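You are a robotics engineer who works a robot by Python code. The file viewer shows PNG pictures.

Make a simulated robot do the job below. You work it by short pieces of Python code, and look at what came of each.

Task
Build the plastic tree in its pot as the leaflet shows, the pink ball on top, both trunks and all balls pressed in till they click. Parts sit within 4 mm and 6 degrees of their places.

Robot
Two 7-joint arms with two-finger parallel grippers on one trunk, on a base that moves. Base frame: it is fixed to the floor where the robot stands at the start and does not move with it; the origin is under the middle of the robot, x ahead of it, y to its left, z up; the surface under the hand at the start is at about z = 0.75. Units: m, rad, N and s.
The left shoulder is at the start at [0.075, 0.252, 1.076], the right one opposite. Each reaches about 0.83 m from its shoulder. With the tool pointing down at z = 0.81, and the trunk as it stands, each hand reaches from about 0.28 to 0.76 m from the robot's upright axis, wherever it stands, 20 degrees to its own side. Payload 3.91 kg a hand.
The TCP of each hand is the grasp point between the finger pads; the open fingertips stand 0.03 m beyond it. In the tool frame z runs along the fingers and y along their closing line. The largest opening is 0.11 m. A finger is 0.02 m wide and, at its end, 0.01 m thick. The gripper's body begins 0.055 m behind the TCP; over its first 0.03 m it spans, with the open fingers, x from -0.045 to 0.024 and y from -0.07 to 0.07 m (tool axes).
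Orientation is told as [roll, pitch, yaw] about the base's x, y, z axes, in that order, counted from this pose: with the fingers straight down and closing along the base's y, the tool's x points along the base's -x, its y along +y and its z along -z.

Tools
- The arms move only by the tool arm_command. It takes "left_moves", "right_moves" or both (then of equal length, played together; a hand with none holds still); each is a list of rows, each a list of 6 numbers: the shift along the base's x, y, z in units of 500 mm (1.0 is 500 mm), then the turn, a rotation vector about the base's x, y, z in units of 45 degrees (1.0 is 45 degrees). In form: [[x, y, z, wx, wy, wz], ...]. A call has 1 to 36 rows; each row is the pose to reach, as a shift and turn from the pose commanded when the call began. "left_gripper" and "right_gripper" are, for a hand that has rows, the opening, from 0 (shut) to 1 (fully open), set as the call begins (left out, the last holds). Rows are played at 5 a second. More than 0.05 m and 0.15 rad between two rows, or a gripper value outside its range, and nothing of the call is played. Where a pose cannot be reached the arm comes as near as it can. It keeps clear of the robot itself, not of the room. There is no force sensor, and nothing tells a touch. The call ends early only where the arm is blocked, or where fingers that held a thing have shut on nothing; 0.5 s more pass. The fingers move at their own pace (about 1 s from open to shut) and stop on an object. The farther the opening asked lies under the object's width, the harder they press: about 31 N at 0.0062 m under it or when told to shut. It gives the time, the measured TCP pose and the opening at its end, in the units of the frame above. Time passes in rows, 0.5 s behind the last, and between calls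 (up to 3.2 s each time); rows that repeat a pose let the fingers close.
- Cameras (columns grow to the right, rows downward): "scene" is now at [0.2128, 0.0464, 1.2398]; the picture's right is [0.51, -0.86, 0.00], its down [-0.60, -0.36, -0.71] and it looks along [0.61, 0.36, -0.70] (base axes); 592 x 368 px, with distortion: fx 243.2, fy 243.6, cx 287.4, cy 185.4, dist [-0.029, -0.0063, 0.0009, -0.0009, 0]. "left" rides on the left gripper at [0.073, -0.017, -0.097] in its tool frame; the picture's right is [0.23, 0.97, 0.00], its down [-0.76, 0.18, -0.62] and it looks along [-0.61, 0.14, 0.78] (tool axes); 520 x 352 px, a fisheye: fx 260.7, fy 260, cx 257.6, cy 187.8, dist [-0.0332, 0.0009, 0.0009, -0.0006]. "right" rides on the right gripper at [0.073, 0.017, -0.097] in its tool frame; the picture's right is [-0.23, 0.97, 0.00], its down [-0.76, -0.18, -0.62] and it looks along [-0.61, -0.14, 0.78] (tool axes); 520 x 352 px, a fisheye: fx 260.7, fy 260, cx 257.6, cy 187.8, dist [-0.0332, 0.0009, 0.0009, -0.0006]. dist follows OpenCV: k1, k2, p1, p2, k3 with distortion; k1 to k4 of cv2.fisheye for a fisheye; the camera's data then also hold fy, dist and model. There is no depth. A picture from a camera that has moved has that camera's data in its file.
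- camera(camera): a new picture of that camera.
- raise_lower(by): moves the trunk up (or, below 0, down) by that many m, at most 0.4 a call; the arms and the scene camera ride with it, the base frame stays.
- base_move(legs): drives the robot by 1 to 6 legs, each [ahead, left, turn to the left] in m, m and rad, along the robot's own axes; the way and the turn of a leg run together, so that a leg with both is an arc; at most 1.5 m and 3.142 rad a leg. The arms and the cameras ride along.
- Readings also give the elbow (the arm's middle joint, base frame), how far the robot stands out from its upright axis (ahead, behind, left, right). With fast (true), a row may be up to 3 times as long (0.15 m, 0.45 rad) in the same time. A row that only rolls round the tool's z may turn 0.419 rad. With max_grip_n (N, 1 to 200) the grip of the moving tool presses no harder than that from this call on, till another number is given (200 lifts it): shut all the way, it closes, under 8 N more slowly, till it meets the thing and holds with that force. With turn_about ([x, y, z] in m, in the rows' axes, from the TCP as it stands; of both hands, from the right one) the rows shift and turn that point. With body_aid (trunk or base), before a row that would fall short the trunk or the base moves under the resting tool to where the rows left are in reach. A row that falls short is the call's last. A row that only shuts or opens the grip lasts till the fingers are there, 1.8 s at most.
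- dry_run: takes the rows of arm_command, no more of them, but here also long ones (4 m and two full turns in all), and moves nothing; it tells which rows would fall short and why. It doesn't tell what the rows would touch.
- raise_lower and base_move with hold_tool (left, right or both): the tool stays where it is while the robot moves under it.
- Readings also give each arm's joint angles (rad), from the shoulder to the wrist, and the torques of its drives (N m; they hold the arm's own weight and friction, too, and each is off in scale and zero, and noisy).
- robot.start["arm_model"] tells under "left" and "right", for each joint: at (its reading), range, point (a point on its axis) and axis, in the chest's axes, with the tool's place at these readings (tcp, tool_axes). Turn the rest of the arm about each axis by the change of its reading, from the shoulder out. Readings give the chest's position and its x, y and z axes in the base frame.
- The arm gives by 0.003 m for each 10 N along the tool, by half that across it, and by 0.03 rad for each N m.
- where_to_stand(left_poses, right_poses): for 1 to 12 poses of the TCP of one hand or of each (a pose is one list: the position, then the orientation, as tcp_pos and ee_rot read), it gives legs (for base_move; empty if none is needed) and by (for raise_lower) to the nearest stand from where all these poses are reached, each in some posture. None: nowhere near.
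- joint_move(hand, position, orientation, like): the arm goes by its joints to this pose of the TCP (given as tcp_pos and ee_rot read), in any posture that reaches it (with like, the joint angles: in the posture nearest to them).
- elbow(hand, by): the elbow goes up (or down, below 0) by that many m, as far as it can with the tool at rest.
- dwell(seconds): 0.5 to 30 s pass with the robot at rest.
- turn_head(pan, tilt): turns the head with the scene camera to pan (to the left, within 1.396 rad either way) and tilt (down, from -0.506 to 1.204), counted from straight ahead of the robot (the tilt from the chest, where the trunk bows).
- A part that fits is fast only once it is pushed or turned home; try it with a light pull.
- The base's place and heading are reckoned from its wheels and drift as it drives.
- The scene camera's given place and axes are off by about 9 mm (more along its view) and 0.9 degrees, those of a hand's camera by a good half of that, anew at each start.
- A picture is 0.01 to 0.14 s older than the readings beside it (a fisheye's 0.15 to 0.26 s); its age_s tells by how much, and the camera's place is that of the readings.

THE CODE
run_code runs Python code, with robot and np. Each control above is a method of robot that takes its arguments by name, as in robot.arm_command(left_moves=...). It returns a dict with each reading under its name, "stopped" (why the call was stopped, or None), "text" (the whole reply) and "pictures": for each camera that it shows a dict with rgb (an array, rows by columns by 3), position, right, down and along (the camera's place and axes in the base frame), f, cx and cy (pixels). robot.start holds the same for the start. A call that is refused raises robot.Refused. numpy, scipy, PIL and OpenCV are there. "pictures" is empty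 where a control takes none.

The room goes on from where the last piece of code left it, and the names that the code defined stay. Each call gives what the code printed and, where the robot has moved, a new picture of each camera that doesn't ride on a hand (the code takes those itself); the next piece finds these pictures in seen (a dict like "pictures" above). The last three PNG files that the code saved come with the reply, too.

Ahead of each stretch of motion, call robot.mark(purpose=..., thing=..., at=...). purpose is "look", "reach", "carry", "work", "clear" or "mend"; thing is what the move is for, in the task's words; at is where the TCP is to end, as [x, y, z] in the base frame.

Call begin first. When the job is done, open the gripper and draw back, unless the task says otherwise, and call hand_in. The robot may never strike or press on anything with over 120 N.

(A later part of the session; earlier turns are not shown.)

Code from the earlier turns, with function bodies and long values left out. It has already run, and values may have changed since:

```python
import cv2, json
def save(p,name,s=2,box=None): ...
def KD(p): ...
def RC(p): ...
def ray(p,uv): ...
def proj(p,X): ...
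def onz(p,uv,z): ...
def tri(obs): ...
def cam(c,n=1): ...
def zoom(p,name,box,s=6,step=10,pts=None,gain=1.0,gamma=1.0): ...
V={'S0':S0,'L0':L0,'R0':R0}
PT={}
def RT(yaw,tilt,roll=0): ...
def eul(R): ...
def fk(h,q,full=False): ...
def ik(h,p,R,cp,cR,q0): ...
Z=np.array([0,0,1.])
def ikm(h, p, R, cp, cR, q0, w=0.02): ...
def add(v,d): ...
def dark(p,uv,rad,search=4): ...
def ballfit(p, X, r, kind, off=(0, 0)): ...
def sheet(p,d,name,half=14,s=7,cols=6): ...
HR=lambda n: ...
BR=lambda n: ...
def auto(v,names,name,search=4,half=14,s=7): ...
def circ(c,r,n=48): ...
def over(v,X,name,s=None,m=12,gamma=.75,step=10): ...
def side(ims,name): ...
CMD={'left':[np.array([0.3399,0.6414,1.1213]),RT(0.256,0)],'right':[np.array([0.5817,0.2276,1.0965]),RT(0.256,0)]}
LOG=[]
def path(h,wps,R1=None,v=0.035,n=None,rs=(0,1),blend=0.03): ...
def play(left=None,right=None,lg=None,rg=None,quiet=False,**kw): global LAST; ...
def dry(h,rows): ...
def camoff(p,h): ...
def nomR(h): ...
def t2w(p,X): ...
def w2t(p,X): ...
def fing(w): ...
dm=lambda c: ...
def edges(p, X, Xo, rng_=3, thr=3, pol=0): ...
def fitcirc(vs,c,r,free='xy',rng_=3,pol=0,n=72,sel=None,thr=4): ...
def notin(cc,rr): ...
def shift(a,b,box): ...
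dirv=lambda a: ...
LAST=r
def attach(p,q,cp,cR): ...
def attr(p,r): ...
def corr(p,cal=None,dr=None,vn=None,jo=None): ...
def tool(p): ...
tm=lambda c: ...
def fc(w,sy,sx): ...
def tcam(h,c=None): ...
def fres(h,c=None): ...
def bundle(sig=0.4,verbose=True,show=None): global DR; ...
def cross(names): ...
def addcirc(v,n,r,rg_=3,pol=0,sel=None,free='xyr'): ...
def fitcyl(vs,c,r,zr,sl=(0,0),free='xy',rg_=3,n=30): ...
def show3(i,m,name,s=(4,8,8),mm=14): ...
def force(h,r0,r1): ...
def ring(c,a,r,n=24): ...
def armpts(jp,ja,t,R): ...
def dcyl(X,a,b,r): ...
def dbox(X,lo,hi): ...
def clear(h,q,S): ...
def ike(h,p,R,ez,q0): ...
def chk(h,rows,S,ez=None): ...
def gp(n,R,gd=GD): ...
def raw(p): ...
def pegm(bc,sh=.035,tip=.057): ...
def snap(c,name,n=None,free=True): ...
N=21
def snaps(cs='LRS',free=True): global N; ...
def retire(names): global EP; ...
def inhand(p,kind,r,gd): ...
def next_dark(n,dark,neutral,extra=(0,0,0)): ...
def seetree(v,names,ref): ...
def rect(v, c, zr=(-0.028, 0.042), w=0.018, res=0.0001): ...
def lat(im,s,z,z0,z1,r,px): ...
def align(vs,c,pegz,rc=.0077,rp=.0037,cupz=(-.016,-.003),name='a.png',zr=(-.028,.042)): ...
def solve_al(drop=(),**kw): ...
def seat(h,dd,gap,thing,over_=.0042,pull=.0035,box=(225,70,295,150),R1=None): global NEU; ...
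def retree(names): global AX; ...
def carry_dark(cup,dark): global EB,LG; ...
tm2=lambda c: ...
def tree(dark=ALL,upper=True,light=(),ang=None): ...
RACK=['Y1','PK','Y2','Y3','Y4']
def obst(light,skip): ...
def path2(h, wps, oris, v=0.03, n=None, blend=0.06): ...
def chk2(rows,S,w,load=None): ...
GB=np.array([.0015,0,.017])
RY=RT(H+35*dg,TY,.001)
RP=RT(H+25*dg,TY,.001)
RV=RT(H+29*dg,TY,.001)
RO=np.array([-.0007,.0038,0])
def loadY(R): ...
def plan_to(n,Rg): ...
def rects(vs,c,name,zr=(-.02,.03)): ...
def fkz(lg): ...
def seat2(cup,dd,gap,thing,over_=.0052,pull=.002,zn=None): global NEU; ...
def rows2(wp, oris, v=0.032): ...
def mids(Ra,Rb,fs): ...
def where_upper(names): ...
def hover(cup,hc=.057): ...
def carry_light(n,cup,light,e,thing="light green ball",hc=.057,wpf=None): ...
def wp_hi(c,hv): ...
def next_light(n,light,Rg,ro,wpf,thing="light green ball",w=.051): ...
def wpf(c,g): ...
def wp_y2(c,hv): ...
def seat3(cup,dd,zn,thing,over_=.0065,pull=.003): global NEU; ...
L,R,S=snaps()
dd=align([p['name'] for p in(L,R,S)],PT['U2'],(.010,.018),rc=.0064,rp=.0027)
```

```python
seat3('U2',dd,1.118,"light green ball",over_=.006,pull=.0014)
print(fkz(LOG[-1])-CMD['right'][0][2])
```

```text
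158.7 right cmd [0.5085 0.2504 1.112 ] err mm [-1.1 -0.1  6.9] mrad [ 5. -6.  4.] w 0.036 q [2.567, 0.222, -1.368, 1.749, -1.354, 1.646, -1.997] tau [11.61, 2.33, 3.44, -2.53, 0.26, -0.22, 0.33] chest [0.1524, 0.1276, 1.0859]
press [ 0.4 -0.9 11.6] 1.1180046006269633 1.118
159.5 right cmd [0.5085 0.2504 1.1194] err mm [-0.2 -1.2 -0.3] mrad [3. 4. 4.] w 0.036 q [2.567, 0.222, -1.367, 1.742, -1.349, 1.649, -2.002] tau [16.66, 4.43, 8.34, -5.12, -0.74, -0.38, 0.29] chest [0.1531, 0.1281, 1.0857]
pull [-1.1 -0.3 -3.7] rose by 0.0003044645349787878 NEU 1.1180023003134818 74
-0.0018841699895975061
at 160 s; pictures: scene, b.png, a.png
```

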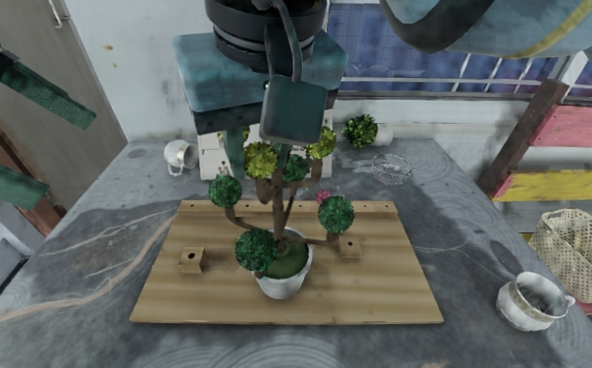

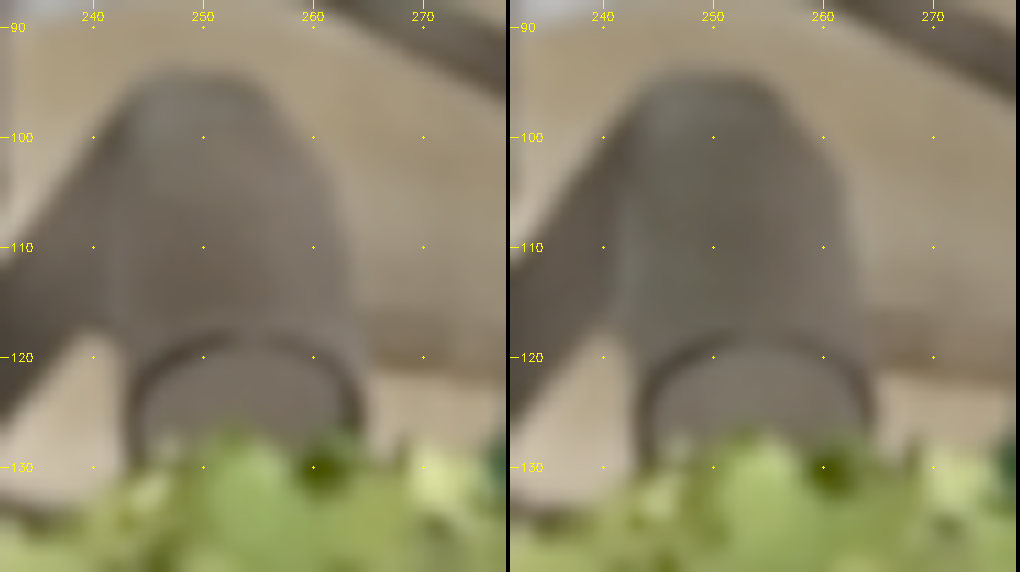

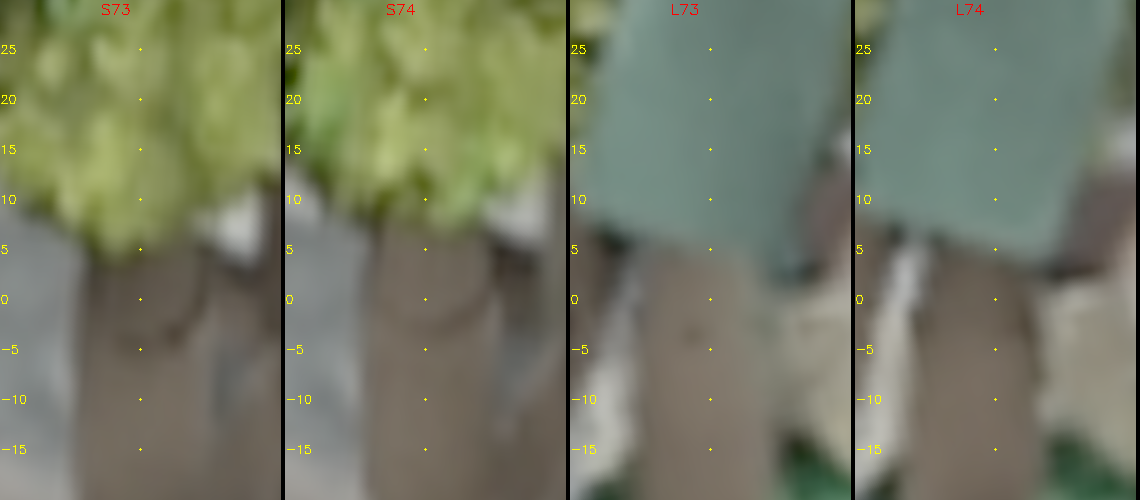

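```python
L,R,S=snaps();print(N)
box=(232,88,278,140)
side([zoom(V['R73'],None,box,8,10,gamma=.6),zoom(V['R74'],None,box,8,10,gamma=.6),zoom(R,None,box,8,10,gamma=.6)]+[zoom(V[k],None,box,8,10,gamma=.6) for k in ('R71',) if k in V],'b.png')
rr=robot.camera(camera='right');print({k:v for k,v in rr.items() if k not in('pictures',)})
print(PT['PK'],PT['Uc'],RACK,RO)
over(S['name'],PT['PK']+np.array([[0,0,0],[0,0,-.05],[0,0,.03]]),'a.png',m=25)
```

```text
75
{'stopped': None, 'text': 'taken', 'taken': ''}
[0.7779 0.195  0.8139] [0.563  0.2472 1.107 ] ['PK'] [-0.0007  0.0038  0.    ]
at 160 s; pictures: b.png, a.png
```

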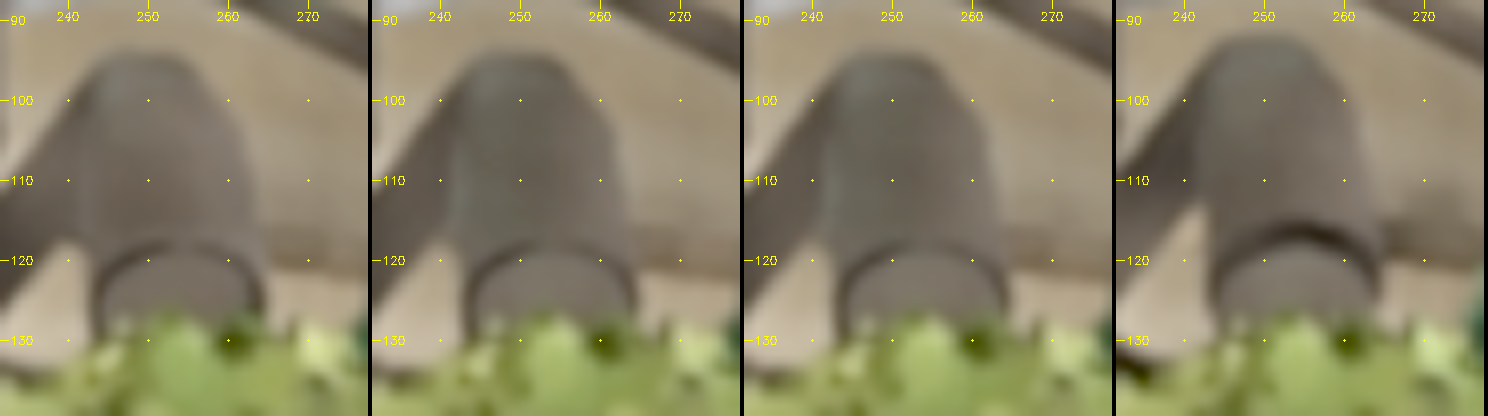

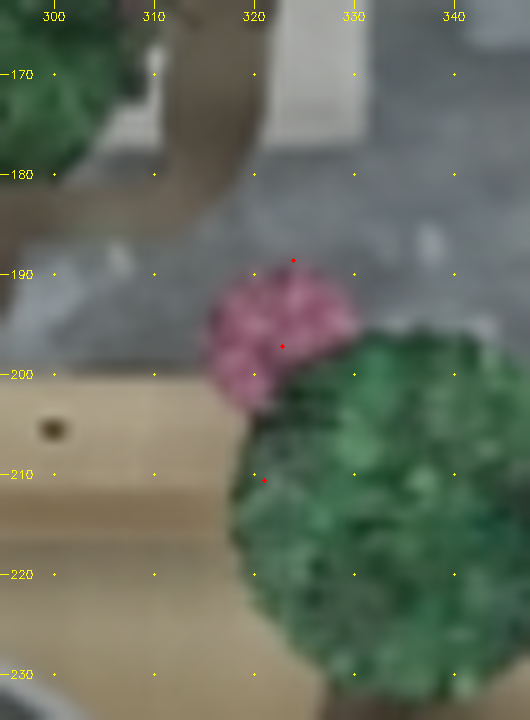

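```python
ro=np.array([0,.0035,-.0005])
def test(Rg,wpf,w=.053):
    c=CMD['right'][0].copy();c[2]=NEU;sv=CMD['right'][0];CMD['right'][0]=c
    try:
        g=PT['PK']-Rg@GB+ro;wp,oris=wpf(c,g)
        b=chk2(path2('right',wp,oris,n=60)[9:],obst((0,1,2,3),None),w)
        b=chk2(path2('right',wp,oris,n=60)[:9],obst((0,1,3),None),w)
    finally: CMD['right'][0]=sv
    print(g,len(rows2(wp,oris)));dry('right',rows2(wp,oris))
for Rg in (RP,RV,RY):
    wpf=lambda c,g:([c+.075*Z,np.array([.70,.15,1.17]),np.array([.765,.185,.94]),g],mids(CMD['right'][1],Rg,(0,0,1,1)))
    test(Rg,wpf)
```

```text
clearance mm {'body': (37, 34), 'flange': (58, 43), 'j6': (51, 47), 'fore': (57, 48), 'elb': (114, 50), 'cam': (66, 36), 'fing': (5, 44), 'ik': (0, 0)} elbow [ 0.557  -0.0927  0.993 ] [ 1.83  0.28 -1.25  1.14 -2.03  1.39 -2.77] -2.77
clearance mm {'body': (56, 0), 'flange': (110, 0), 'j6': (168, 0), 'fore': (118, 0), 'elb': (165, 0), 'cam': (135, 0), 'fing': (16, 0), 'ik': (0, 0)} elbow [ 0.5196 -0.0744  1.2464] [ 2.63  0.2  -1.34  1.65 -1.29  1.7  -2.05] -2.05
[0.7752 0.1963 0.8301] 19
every row is in reach
clearance mm {'body': (40, 34), 'flange': (61, 44), 'j6': (54, 48), 'fore': (62, 48), 'elb': (119, 50), 'cam': (72, 35), 'fing': (5, 44), 'ik': (0, 0)} elbow [ 0.5599 -0.0964  1.0041] [ 1.87  0.29 -1.33  1.13 -1.94  1.34 -2.84] -2.84
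clearance mm {'body': (56, 0), 'flange': (110, 0), 'j6': (168, 0), 'fore': (118, 0), 'elb': (165, 0), 'cam': (135, 0), 'fing': (16, 0), 'ik': (0, 0)} elbow [ 0.5173 -0.0761  1.2505] [ 2.65  0.2  -1.36  1.65 -1.28  1.68 -2.05] -2.05
[0.7753 0.1961 0.8301] 19
every row is in reach
clearance mm {'body': (43, 34), 'flange': (66, 38), 'j6': (60, 48), 'fore': (68, 47), 'elb': (125, 47), 'cam': (81, 36), 'fing': (5, 45), 'ik': (0, 0)} elbow [ 0.5628 -0.0996  1.0181] [ 1.92  0.31 -1.42  1.12 -1.83  1.28 -2.94] -2.95
clearance mm {'body': (56, 0), 'flange': (110, 0), 'j6': (168, 0), 'fore': (118, 0), 'elb': (165, 0), 'cam': (135, 0), 'fing': (16, 0), 'ik': (0, 0)} elbow [ 0.5169 -0.0764  1.2512] [ 2.65  0.2  -1.36  1.65 -1.28  1.68 -2.05] -2.05
[0.7756 0.1958 0.8301] 19
every row is in reach
at 160 s; pictures: scene
```

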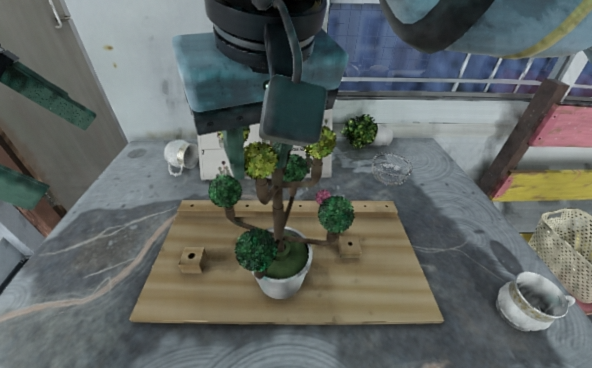

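```python
wpf=lambda c,g:([c+.08*Z,np.array([.70,.15,1.17]),np.array([.768,.19,.94]),g],mids(CMD['right'][1],RP,(0,0,1,1)))
c=CMD['right'][0].copy();g=PT['PK']-RP@GB+ro;wp,oris=wpf(c,g)
b=chk2(path2('right',wp,oris,n=60)[10:],obst((0,1,2,3),'PK'),.058)
b2=chk2(path2('right',wp,oris,n=60)[:12],obst((0,1,2,3),'PK'),.058)
assert b['fing']>4 and b2['fing']>3
e=next_light('PK',(0,1,2,3),RP,ro,wpf,thing="pink ball",w=.058)
```

```text
clearance mm {'body': (36, 33), 'flange': (58, 41), 'j6': (50, 47), 'fore': (59, 47), 'elb': (118, 47), 'cam': (66, 37), 'fing': (32, 0), 'ik': (0, 0)} elbow [ 0.5602 -0.0955  1.0055] [ 1.88  0.29 -1.34  1.14 -1.96  1.34 -2.75] -2.75
clearance mm {'body': (54, 0), 'flange': (104, 0), 'j6': (157, 0), 'fore': (119, 0), 'elb': (165, 0), 'cam': (106, 0), 'fing': (7, 0), 'ik': (0, 0)} elbow [ 0.5088 -0.0806  1.2645] [ 2.7   0.21 -1.37  1.57 -1.24  1.71 -2.13] -2.13
clearance mm {'body': (36, 34), 'flange': (58, 42), 'j6': (50, 47), 'fore': (60, 49), 'elb': (121, 48), 'cam': (66, 38), 'fing': (7, 45), 'ik': (0, 0)} elbow [ 0.5626 -0.0971  1.0174] [ 1.92  0.3  -1.42  1.14 -1.89  1.3  -2.74] -2.74
every row is in reach
160.3 right cmd [0.5085 0.2504 1.118 ] err mm [ 0.7  0.5 -0. ] mrad [2. 2. 3.] w 0.0583 q [2.567, 0.22, -1.365, 1.742, -1.351, 1.649, -2.0] tau [15.37, 4.66, 7.04, -4.03, -0.24, -0.34, 0.33] chest [0.153, 0.128, 1.0858]
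164.7 right cmd [0.7752 0.1963 0.8301] err mm [ 0.4 -0.7  0. ] mrad [2. 2. 3.] w 0.0583 q [2.025, 0.304, -1.614, 1.133, -1.737, 1.194, -2.721] tau [20.55, 2.21, 7.52, -0.67, -0.24, -0.65, 0.39] chest [0.1528, 0.1284, 1.0872]
76
PK [254.  164.5] [-1.3 -0.3] r 0.0198 72
ball in hand [ 0.0013 -0.0018  0.0169] [-0.0011 -0.0023  0.0003] [ 0.0056  0.0048 -0.0019]
at 165 s; pictures: scene, a.png
```

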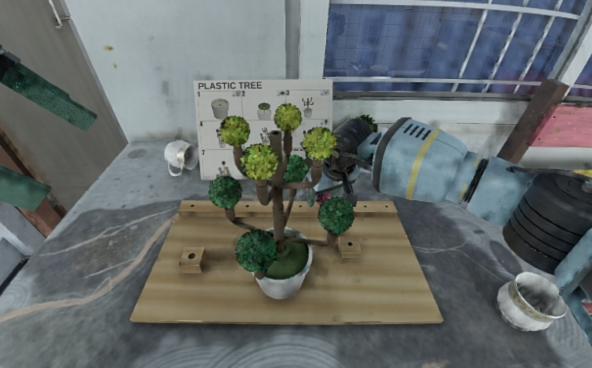

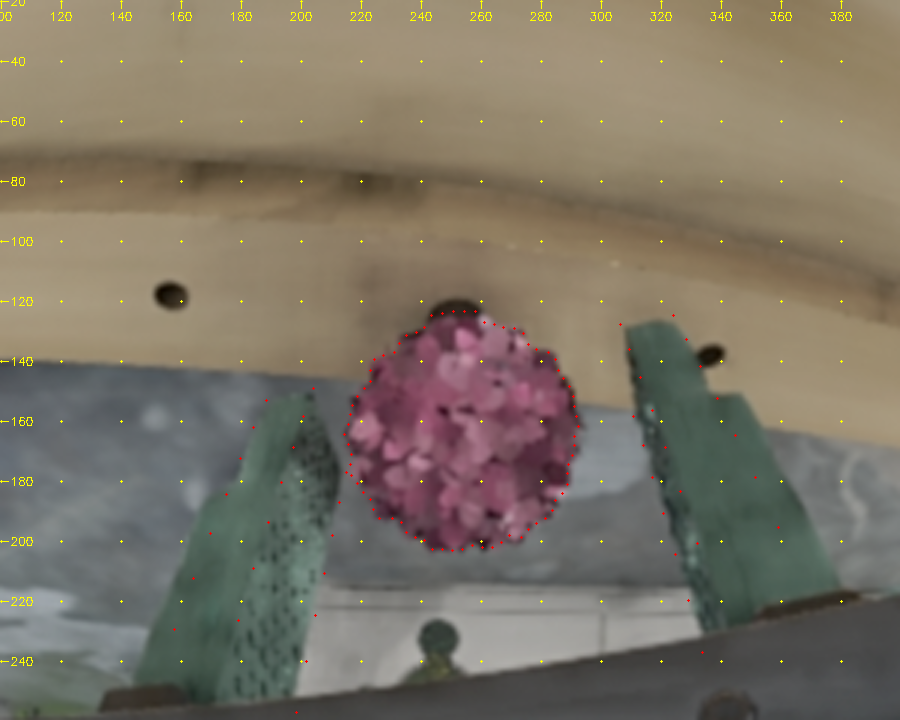

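```python
rects(['S76','L76'],PT['Uc'],'a.png')
X=np.vstack([circ(PT['Uc'],.0075,16)]+[circ(PT['U%d'%k],.0064,12) for k in range(4)])
side([over('S76',X,None,s=6,m=25),over('L76',X,None,s=4,m=35)],'b.png')
hv=hover('Uc',.0585);print(hv)
wpc=lambda c,hv:([c+.07*Z,c+[-.005,0,.14],np.array([.72,.185,1.19]),hv+[.005,-.003,.045],hv],[RP]*5)
wp,oris=wpc(CMD['right'][0],hv)
b=chk2(path2('right',wp,oris,n=60)[:-4],obst((0,1,2,3),'PK'),.038,loadY(RP));dry('right',rows2(wp,oris))
b=chk2(path2('right',wp,oris,n=60)[:-12],obst((0,1,2,3),'PK'),.038,loadY(RP))
wp2=wp+[hv-.035*Z];b=chk2(path2('right',wp2,oris+[RP],n=60),obst((0,1,2,3),'PK'),.053)
```

```text
[0.5619 0.2487 1.1822]
clearance mm {'body': (36, 11), 'flange': (58, 0), 'j6': (49, 0), 'fore': (63, 0), 'elb': (126, 0), 'cam': (63, 12), 'fing': (47, 55), 'load': (18, 55), 'ik': (0, 0)} elbow [ 0.5231 -0.0653  1.238 ] [ 2.6   0.17 -1.27  1.43 -1.37  1.81 -2.24] -2.72
every row is in reach
clearance mm {'body': (36, 11), 'flange': (58, 0), 'j6': (49, 0), 'fore': (63, 0), 'elb': (126, 0), 'cam': (63, 12), 'fing': (57, 42), 'load': (33, 45), 'ik': (0, 0)} elbow [ 0.52   -0.0657  1.2437] [ 2.62  0.17 -1.25  1.28 -1.4   1.86 -2.38] -2.72
clearance mm {'body': (36, 10), 'flange': (58, 0), 'j6': (49, 0), 'fore': (63, 0), 'elb': (126, 0), 'cam': (63, 12), 'fing': (9, 59), 'ik': (0, 0)} elbow [ 0.5336 -0.0756  1.2205] [ 2.55  0.21 -1.33  1.55 -1.39  1.73 -2.18] -2.72
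at 165 s; pictures: scene, a.png, b.png
```

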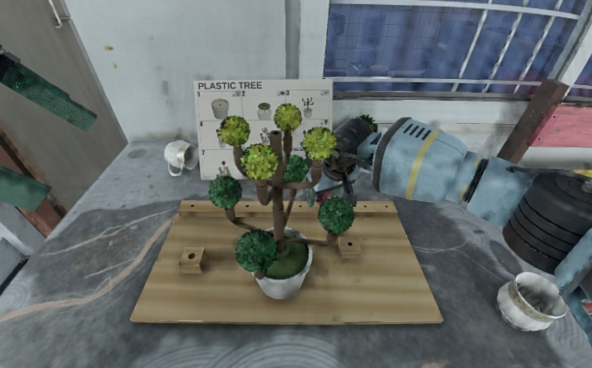

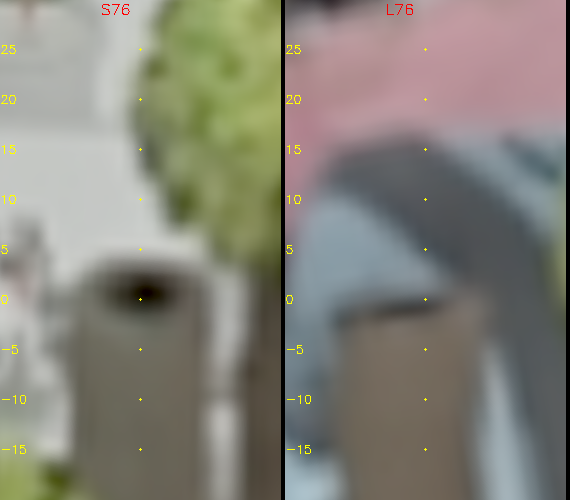

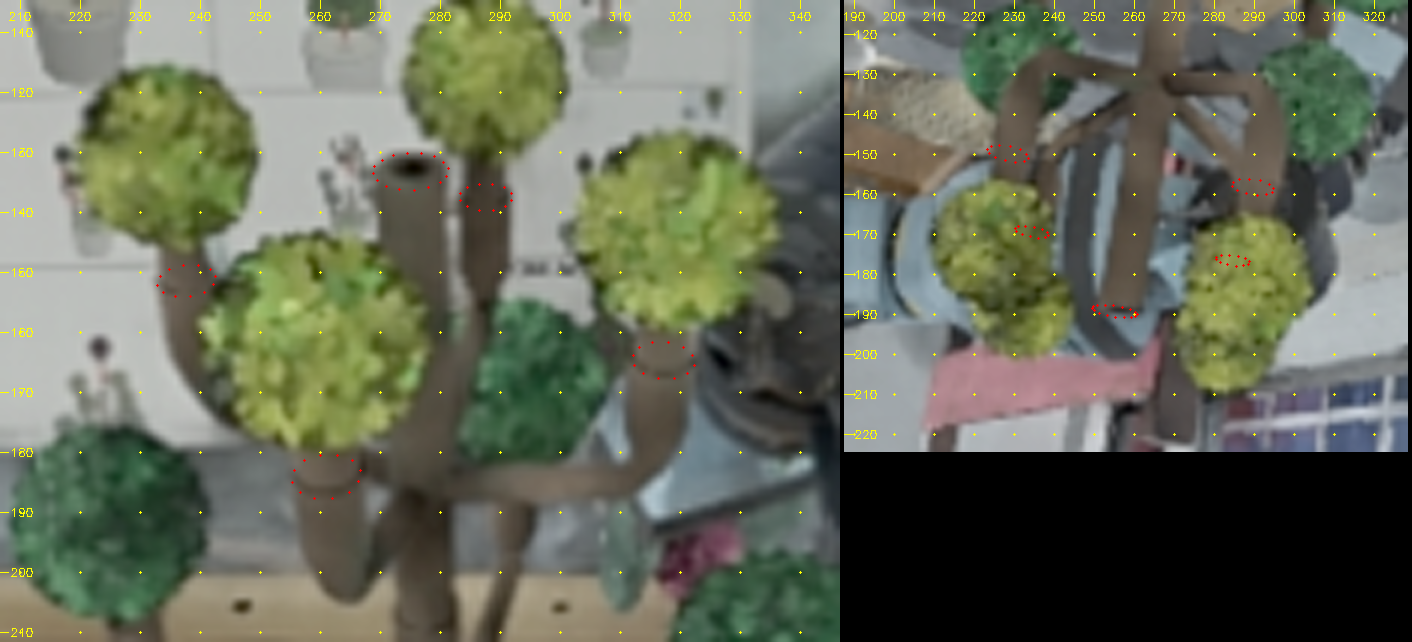

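```python
dd=carry_light('PK','Uc',(0,1,2,3),e,thing="pink ball",hc=.0595,wpf=wpc)
```

```text
165.3 right cmd [0.7763 0.1949 0.8301] err mm [ 0.7  0.1 -0.6] mrad [2. 2. 3.] w 0.0583 q [2.025, 0.307, -1.614, 1.134, -1.738, 1.194, -2.721] tau [20.82, 2.25, 7.31, -0.73, -0.17, -0.51, 0.23] chest [0.1528, 0.1284, 1.0872]
clearance mm {'body': (38, 11), 'flange': (59, 0), 'j6': (51, 0), 'fore': (64, 0), 'elb': (127, 0), 'cam': (65, 12), 'fing': (48, 55), 'load': (19, 55), 'ik': (0, 0)} elbow [ 0.5231 -0.0648  1.2379] [ 2.6   0.17 -1.27  1.42 -1.37  1.81 -2.24] -2.72
every row is in reach
166.1 right cmd [0.7763 0.1949 0.8301] err mm [ 0.7  0.1 -0.7] mrad [1. 5. 1.] w 0.0384 q [2.023, 0.307, -1.614, 1.134, -1.738, 1.194, -2.721] tau [21.64, 1.5, 7.33, -1.04, -0.16, -0.47, 0.27] chest [0.1528, 0.1284, 1.0872]
170.1 right cmd [0.5619 0.2487 1.1832] err mm [0.5 0.5 0.4] mrad [2. 0. 1.] w 0.0384 q [2.62, 0.192, -1.33, 1.45, -1.337, 1.752, -2.238] tau [15.58, 3.53, 6.34, -4.19, -0.32, -0.45, 0.33] chest [0.1527, 0.1283, 1.0875]
77
L77 n [-0.766  -0.6429] cup -1.5 r 7.6 (81,50) peg -2.3 r 2.5 (88,73) diff -0.8 mm
R77 n [ 0.4978 -0.8673] cup -1.4 r 7.5 (34,45) peg -0.1 r 2.4 (26,35) diff 1.3 mm
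S77 n [ 0.3124 -0.9499] cup 0.0 r 7.2 (71,74) peg 1.3 r 2.6 (115,13) diff 1.3 mm
peg - socket mm [ 1.5642 -0.6792] resid {'L77': np.float64(0.0), 'R77': np.float64(0.1), 'S77': np.float64(-0.2)}
at 170 s; pictures: scene, a.png, b.png
```

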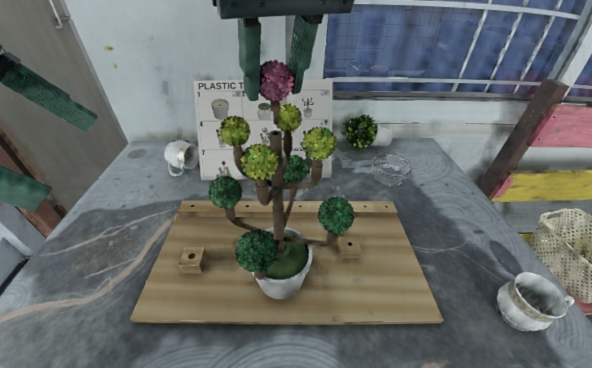

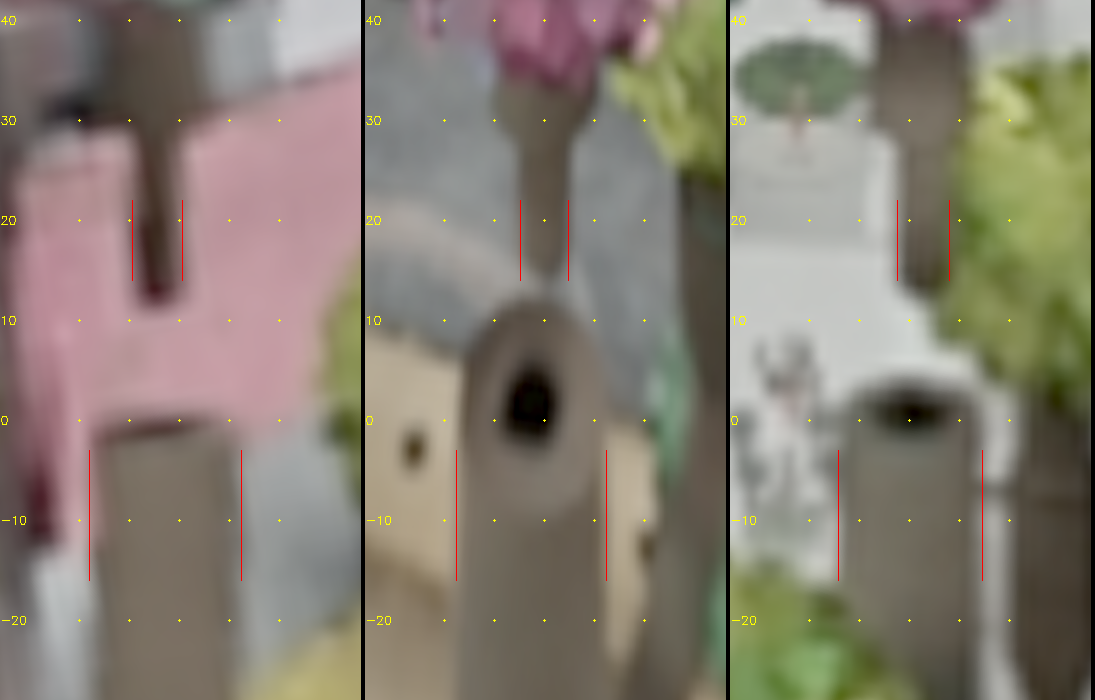

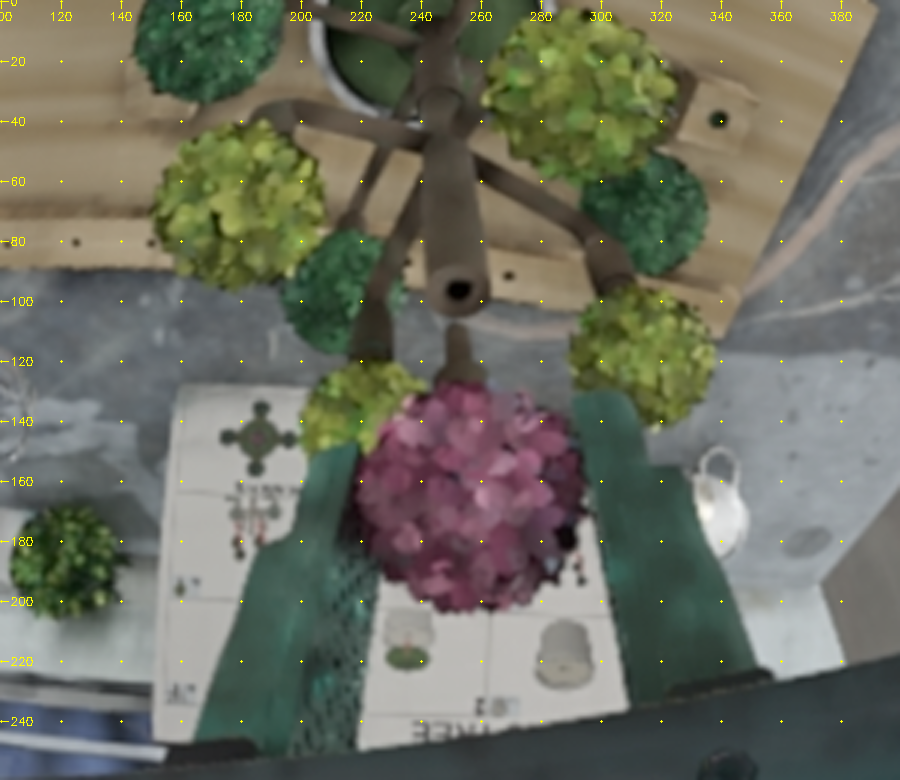

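```python
print(fkz(LOG[-1])-CMD['right'][0][2]);r_free=LAST
seat3('Uc',dd,CMD['right'][0][2]-.030,"pink ball",over_=.006,pull=.0014)
print(fkz(LOG[-1])-CMD['right'][0][2])
```

```text
8.895622077087495e-05
172.2 right cmd [0.5603 0.2494 1.1472] err mm [-0.6 -1.6  6.9] mrad [10. -5.  1.] w 0.0384 q [2.571, 0.218, -1.346, 1.543, -1.374, 1.705, -2.189] tau [10.84, 1.96, 2.48, -0.59, 0.76, 0.04, 0.37] chest [0.153, 0.1286, 1.0871]
press [ 3.3  0.7 13.4] 1.1536588150853062 1.153195730279866
173.1 right cmd [0.5603 0.2494 1.1548] err mm [-0.1 -1.6 -0.6] mrad [4. 1. 3.] w 0.0384 q [2.571, 0.216, -1.344, 1.534, -1.368, 1.712, -2.192] tau [17.46, 3.7, 6.83, -4.43, -0.36, -0.41, 0.32] chest [0.1532, 0.1288, 1.0869]
pull [ 0.4  0.7 -2.8] rose by 0.00023828588165319964 NEU 1.153427272682586 79
-0.0012330707486671866
at 173 s; pictures: scene, b.png, a.png
```

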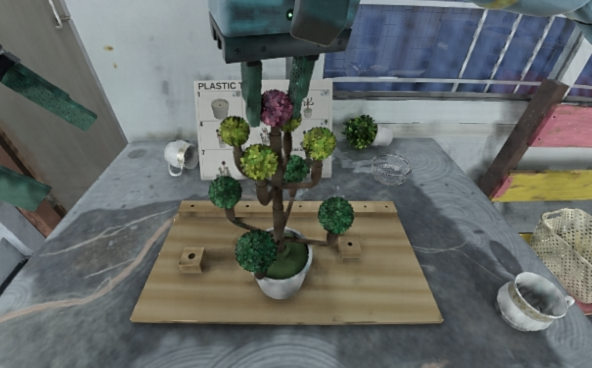

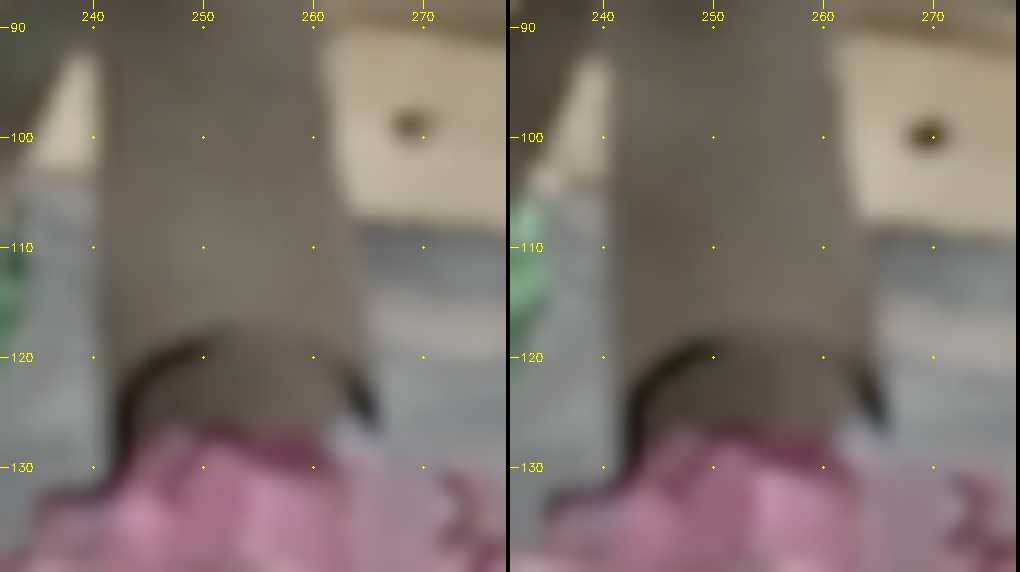

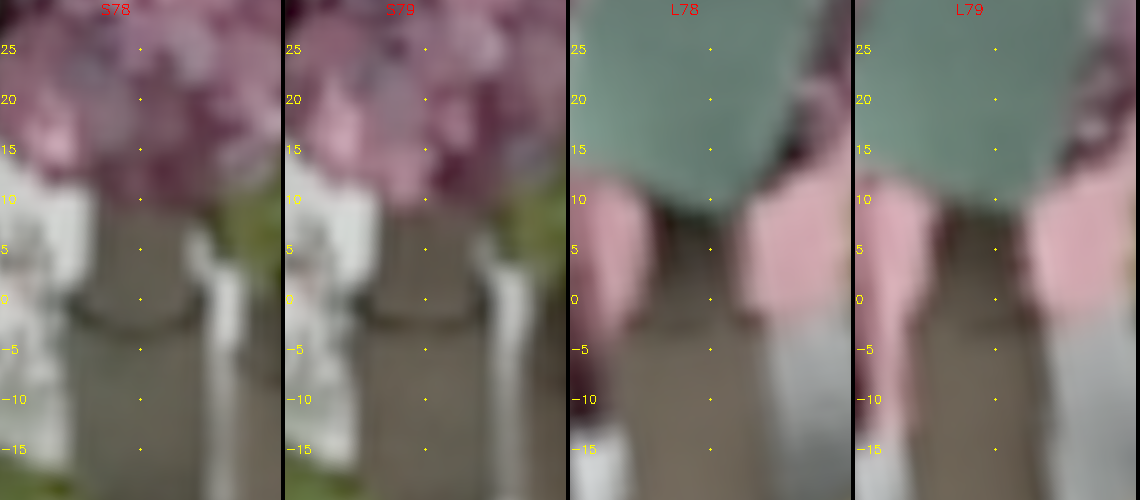

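```python
L,R,S=snaps();print(N)
def reg(a,b,box):
    x0,y0,x1,y1=box
    A=cv2.cvtColor(np.ascontiguousarray(V[a]['rgb']),cv2.COLOR_RGB2GRAY).astype(np.float32);B=cv2.cvtColor(np.ascontiguousarray(V[b]['rgb']),cv2.COLOR_RGB2GRAY).astype(np.float32)
    M=np.array([[1,0,x0],[0,1,y0]],np.float32)
    cc,M=cv2.findTransformECC(A[y0:y1,x0:x1],B,M,cv2.MOTION_TRANSLATION,(3,200,1e-6),None,3)
    return np.round(M[:,2]-[x0,y0],2),round(cc,3)
for cam in 'RSL':
    a=cam+'78';b=cam+str(N)
    for nm,X,r_ in [('U%d'%k,PT['U%d'%k]+.029*Z,.012) for k in range(4)]+[('pink',PT['Uc']+.031*Z,.012),('rim',PT['Uc'],.007)]:
        uv=proj(corr(V[a]),np.array([X,X+.001*Z])).reshape(-1,2);d_=np.linalg.norm(X-np.array(V[a]['position']));m=int(r_/d_*255)+1;u,v=uv[0].round().astype(int)
        try:print(cam,nm,'px per mm up',np.round(uv[1]-uv[0],2),'shift',reg(a,b,(u-m,max(0,v-m),u+m,v+m)))
        except Exception as ex:print(cam,nm,'fail')
box=(232,100,278,140)
side([zoom(V['R78'],None,box,11,10,gamma=.6),zoom(R,None,box,11,10,gamma=.6)],'b.png')
rects(['S78',S['name'],'L78',L['name']],PT['Uc'],'a.png')
```

```text
80
R U0 px per mm up [-0.03  1.03] shift (array([0.12, 0.1 ]), 0.967)
R U1 px per mm up [0.32 1.  ] shift (array([-0.33,  0.03]), 0.847)
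R U2 px per mm up [0.39 0.73] shift (array([-0.07,  0.02]), 0.966)
R U3 px per mm up [-0.34  0.94] shift (array([0.05, 0.12]), 0.897)
R pink px per mm up [0.13 1.47] shift (array([-0.18, -0.14]), 0.966)
R rim px per mm up [0.09 1.08] shift (array([ 0.31, -0.11]), 0.968)
S U0 px per mm up [-0.   -0.68] shift (array([-0.01, -0.99]), 0.718)
S U1 px per mm up [-0.11 -0.71] shift (array([ 0.3 , -0.22]), 0.851)
S U2 px per mm up [-0.07 -0.78] shift (array([ 0.18, -0.36]), 0.71)
S U3 px per mm up [ 0.07 -0.74] shift (array([ 0.3, -1.4]), 0.727)
S pink px per mm up [-0.03 -0.86] shift (array([ 0.22, -0.8 ]), 0.846)
S rim px per mm up [-0.03 -0.75] shift (array([ 0.21, -0.02]), 0.973)
L U0 px per mm up [-0.09  0.66] shift (array([-0.57,  0.97]), 0.943)
L U1 px per mm up [-0.1  0.8] shift (array([-1.8 , -0.35]), 0.485)
L U2 px per mm up [-0.15  0.78] shift (array([-0.34,  0.13]), 0.768)
L U3 px per mm up [-0.12  0.64] shift (array([-0.9 , -0.54]), 0.602)
L pink px per mm up [-0.12  0.75] shift (array([ 1.59, -3.12]), 0.737)
L rim px per mm up [-0.12  0.72] shift (array([-0.7 ,  0.03]), 0.981)
at 173 s; pictures: b.png, a.png
```

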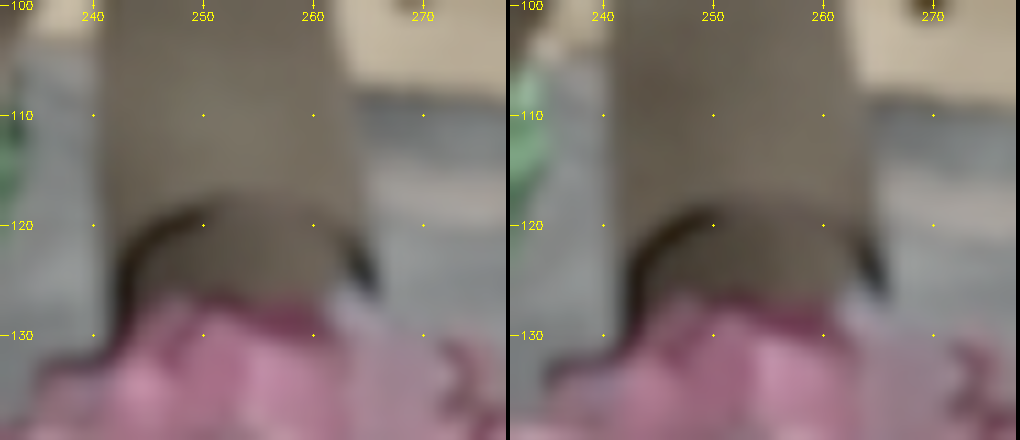

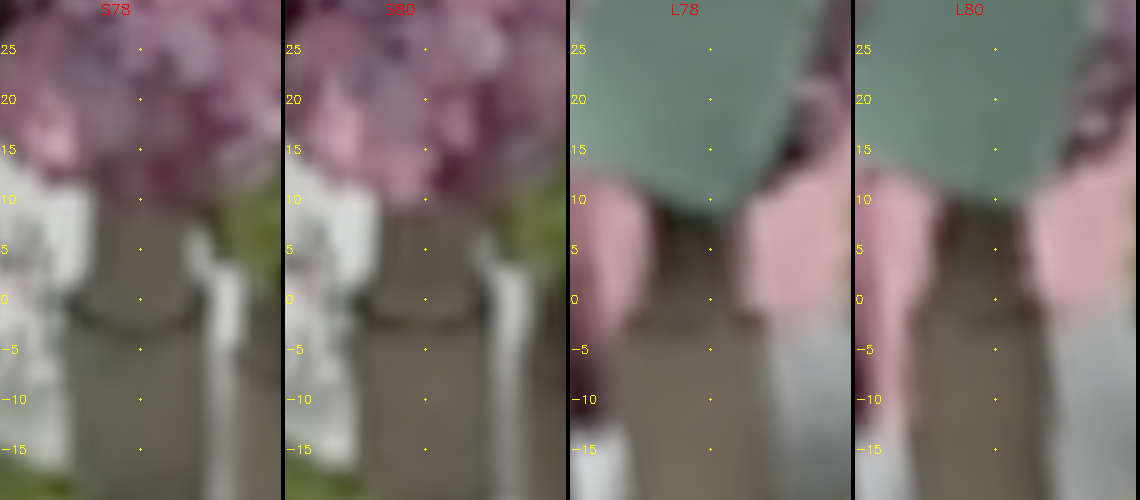

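```python
for i,lg in enumerate(LOG):
    if lg[3]['time']>95: print(i,lg[0][0], lg[3]['time'], np.round(lg[1],4), 'fk %.1f tcp %.1f'%((fkz(lg)-lg[1][2])*1e3,(lg[3][lg[0]+'_tcp_pos'][2]-lg[1][2])*1e3), lg[3][lg[0]+'_width'], lg[3][lg[0]+'_joint torques'][:4])
print([k for k in V['R80'] if k!='rgb'])
```

```text
53 r 97.6 [0.762  0.2502 0.873 ] fk -0.6 tcp 0.8 0.0509 [21.99, 2.45, 7.12, -0.41]
54 r 98.5 [0.7611 0.2514 0.8289] fk 0.5 tcp 1.2 0.0509 [22.25, 1.65, 6.2, -0.05]
55 r 99.5 [0.7611 0.2514 0.8289] fk 0.7 tcp 1.3 0.0365 [21.37, 2.19, 6.39, -0.65]
56 r 103.2 [0.6131 0.2482 1.1453] fk 1.2 tcp 1.9 0.0365 [18.18, 3.98, 7.31, -3.25]
57 r 105.3 [0.6175 0.247  1.1133] fk 4.9 tcp 3.8 0.0365 [12.81, 3.08, 3.79, -2.1]
58 r 106.0 [0.6175 0.247  1.1191] fk -0.7 tcp -1.4 0.0365 [18.84, 3.99, 7.65, -4.18]
59 r 106.6 [0.6175 0.247  1.1211] fk 0.9 tcp 0.5 0.0365 [18.65, 4.23, 7.07, -3.41]
60 r 107.6 [0.6175 0.247  1.1414] fk 0.6 tcp 1.3 0.0365 [18.34, 3.03, 7.35, -3.34]
61 r 109.6 [0.6167 0.2474 1.1127] fk 5.8 tcp 5.5 0.0365 [13.62, 2.38, 3.33, -1.87]
62 r 110.2 [0.6167 0.2474 1.12  ] fk -1.2 tcp -1.7 0.0365 [20.37, 4.35, 8.73, -4.2]
63 r 111.0 [0.6167 0.2474 1.118 ] fk 1.2 tcp 0.9 0.0516 [17.55, 3.76, 6.94, -3.57]
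64 r 115.4 [0.8185 0.0313 0.8279] fk 0.2 tcp 0.8 0.0516 [20.96, 2.34, 7.15, -1.19]
65 r 116.0 [0.8191 0.0326 0.8279] fk 1.4 tcp 1.4 0.0516 [21.01, 1.95, 7.09, -1.77]
66 r 117.0 [0.8191 0.0326 0.8279] fk 1.4 tcp 1.4 0.0366 [20.97, 2.56, 6.8, -1.98]
67 r 121.0 [0.5606 0.1949 1.1453] fk -0.2 tcp 0.4 0.0366 [15.81, 2.73, 6.78, -4.42]
68 r 123.1 [0.5604 0.195  1.1116] fk 7.2 tcp 6.2 0.0366 [11.47, 1.31, 3.94, -2.56]
69 r 123.9 [0.5604 0.195  1.1196] fk -0.9 tcp -1.3 0.0366 [17.57, 3.52, 8.65, -3.53]
70 r 124.6 [0.5604 0.195  1.1176] fk 1.3 tcp 1.0 0.0513 [16.05, 2.83, 6.72, -3.71]
71 r 129.1 [0.8049 0.0886 0.8279] fk 1.2 tcp 0.5 0.0513 [22.22, 2.77, 7.32, -1.14]
72 r 129.6 [0.8042 0.0871 0.8279] fk 1.0 tcp 0.8 0.0513 [21.88, 2.5, 6.51, -1.46]
73 r 130.6 [0.8042 0.0871 0.8279] fk 2.2 tcp 0.9 0.0363 [21.37, 2.2, 6.52, -1.09]
74 r 135.0 [0.5631 0.3025 1.1453] fk -1.5 tcp -1.2 0.0363 [16.78, 4.85, 6.65, -3.5]
75 r 137.3 [0.5615 0.3007 1.1129] fk 4.6 tcp 6.1 0.0363 [12.29, 3.14, 3.96, -1.5]
76 r 137.8 [0.5615 0.3007 1.1205] fk -2.5 tcp -2.3 0.0363 [19.44, 4.64, 7.86, -4.81]
77 r 138.6 [0.5615 0.3007 1.1185] fk -1.0 tcp -0.8 0.0512 [16.24, 4.55, 6.74, -3.69]
78 r 143.2 [0.7904 0.144  0.8281] fk 1.0 tcp 1.1 0.0512 [21.41, 2.15, 6.31, -1.35]
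79 r 144.2 [0.7904 0.144  0.8281] fk 1.0 tcp 1.0 0.036 [21.81, 1.77, 6.09, -1.05]
80 r 148.6 [0.5081 0.25   1.1453] fk -1.4 tcp -0.8 0.036 [15.09, 3.3, 6.9, -3.77]
81 r 150.7 [0.5084 0.2499 1.1129] fk 4.9 tcp 4.4 0.036 [11.93, 3.38, 3.98, -3.56]
82 r 151.5 [0.5084 0.2499 1.1202] fk 1.9 tcp 1.3 0.036 [15.51, 3.43, 6.84, -4.37]
83 r 151.9 [0.5084 0.2499 1.1216] fk 1.8 tcp 1.6 0.036 [15.86, 3.41, 7.4, -4.75]
84 r 152.8 [0.5084 0.2499 1.1402] fk 1.5 tcp 0.8 0.036 [15.51, 3.81, 6.41, -4.16]
85 r 154.8 [0.5084 0.2499 1.1111] fk 7.2 tcp 7.4 0.036 [10.09, 2.64, 2.89, -2.8]
86 r 155.8 [0.5084 0.2499 1.121 ] fk 0.2 tcp 0.5 0.036 [16.39, 4.02, 6.75, -4.97]
87 r 156.6 [0.5084 0.2499 1.141 ] fk 0.6 tcp 0.9 0.036 [15.65, 4.1, 6.88, -4.76]
88 r 158.7 [0.5085 0.2504 1.112 ] fk 5.1 tcp 6.9 0.036 [11.61, 2.33, 3.44, -2.53]
89 r 159.5 [0.5085 0.2504 1.1194] fk -1.9 tcp -0.3 0.036 [16.66, 4.43, 8.34, -5.12]
90 r 160.3 [0.5085 0.2504 1.118 ] fk 0.2 tcp -0.0 0.0583 [15.37, 4.66, 7.04, -4.03]
91 r 164.7 [0.7752 0.1963 0.8301] fk 0.7 tcp 0.0 0.0583 [20.55, 2.21, 7.52, -0.67]
92 r 165.3 [0.7763 0.1949 0.8301] fk 0.7 tcp -0.6 0.0583 [20.82, 2.25, 7.31, -0.73]
93 r 166.1 [0.7763 0.1949 0.8301] fk -0.5 tcp -0.7 0.0384 [21.64, 1.5, 7.33, -1.04]
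94 r 170.1 [0.5619 0.2487 1.1832] fk 0.1 tcp 0.4 0.0384 [15.58, 3.53, 6.34, -4.19]
95 r 172.2 [0.5603 0.2494 1.1472] fk 6.0 tcp 6.9 0.0384 [10.84, 1.96, 2.48, -0.59]
96 r 173.1 [0.5603 0.2494 1.1548] fk -1.2 tcp -0.6 0.0384 [17.46, 3.7, 6.83, -4.43]
['position', 'right', 'down', 'along', 'f', 'cx', 'cy', 'fy', 'dist', 'model', 'age_s', 'sd', 'cam', 'name', 'jp', 'ja', 'cmd', 'R_']
at 173 s; pictures: none, as the robot has not moved
```

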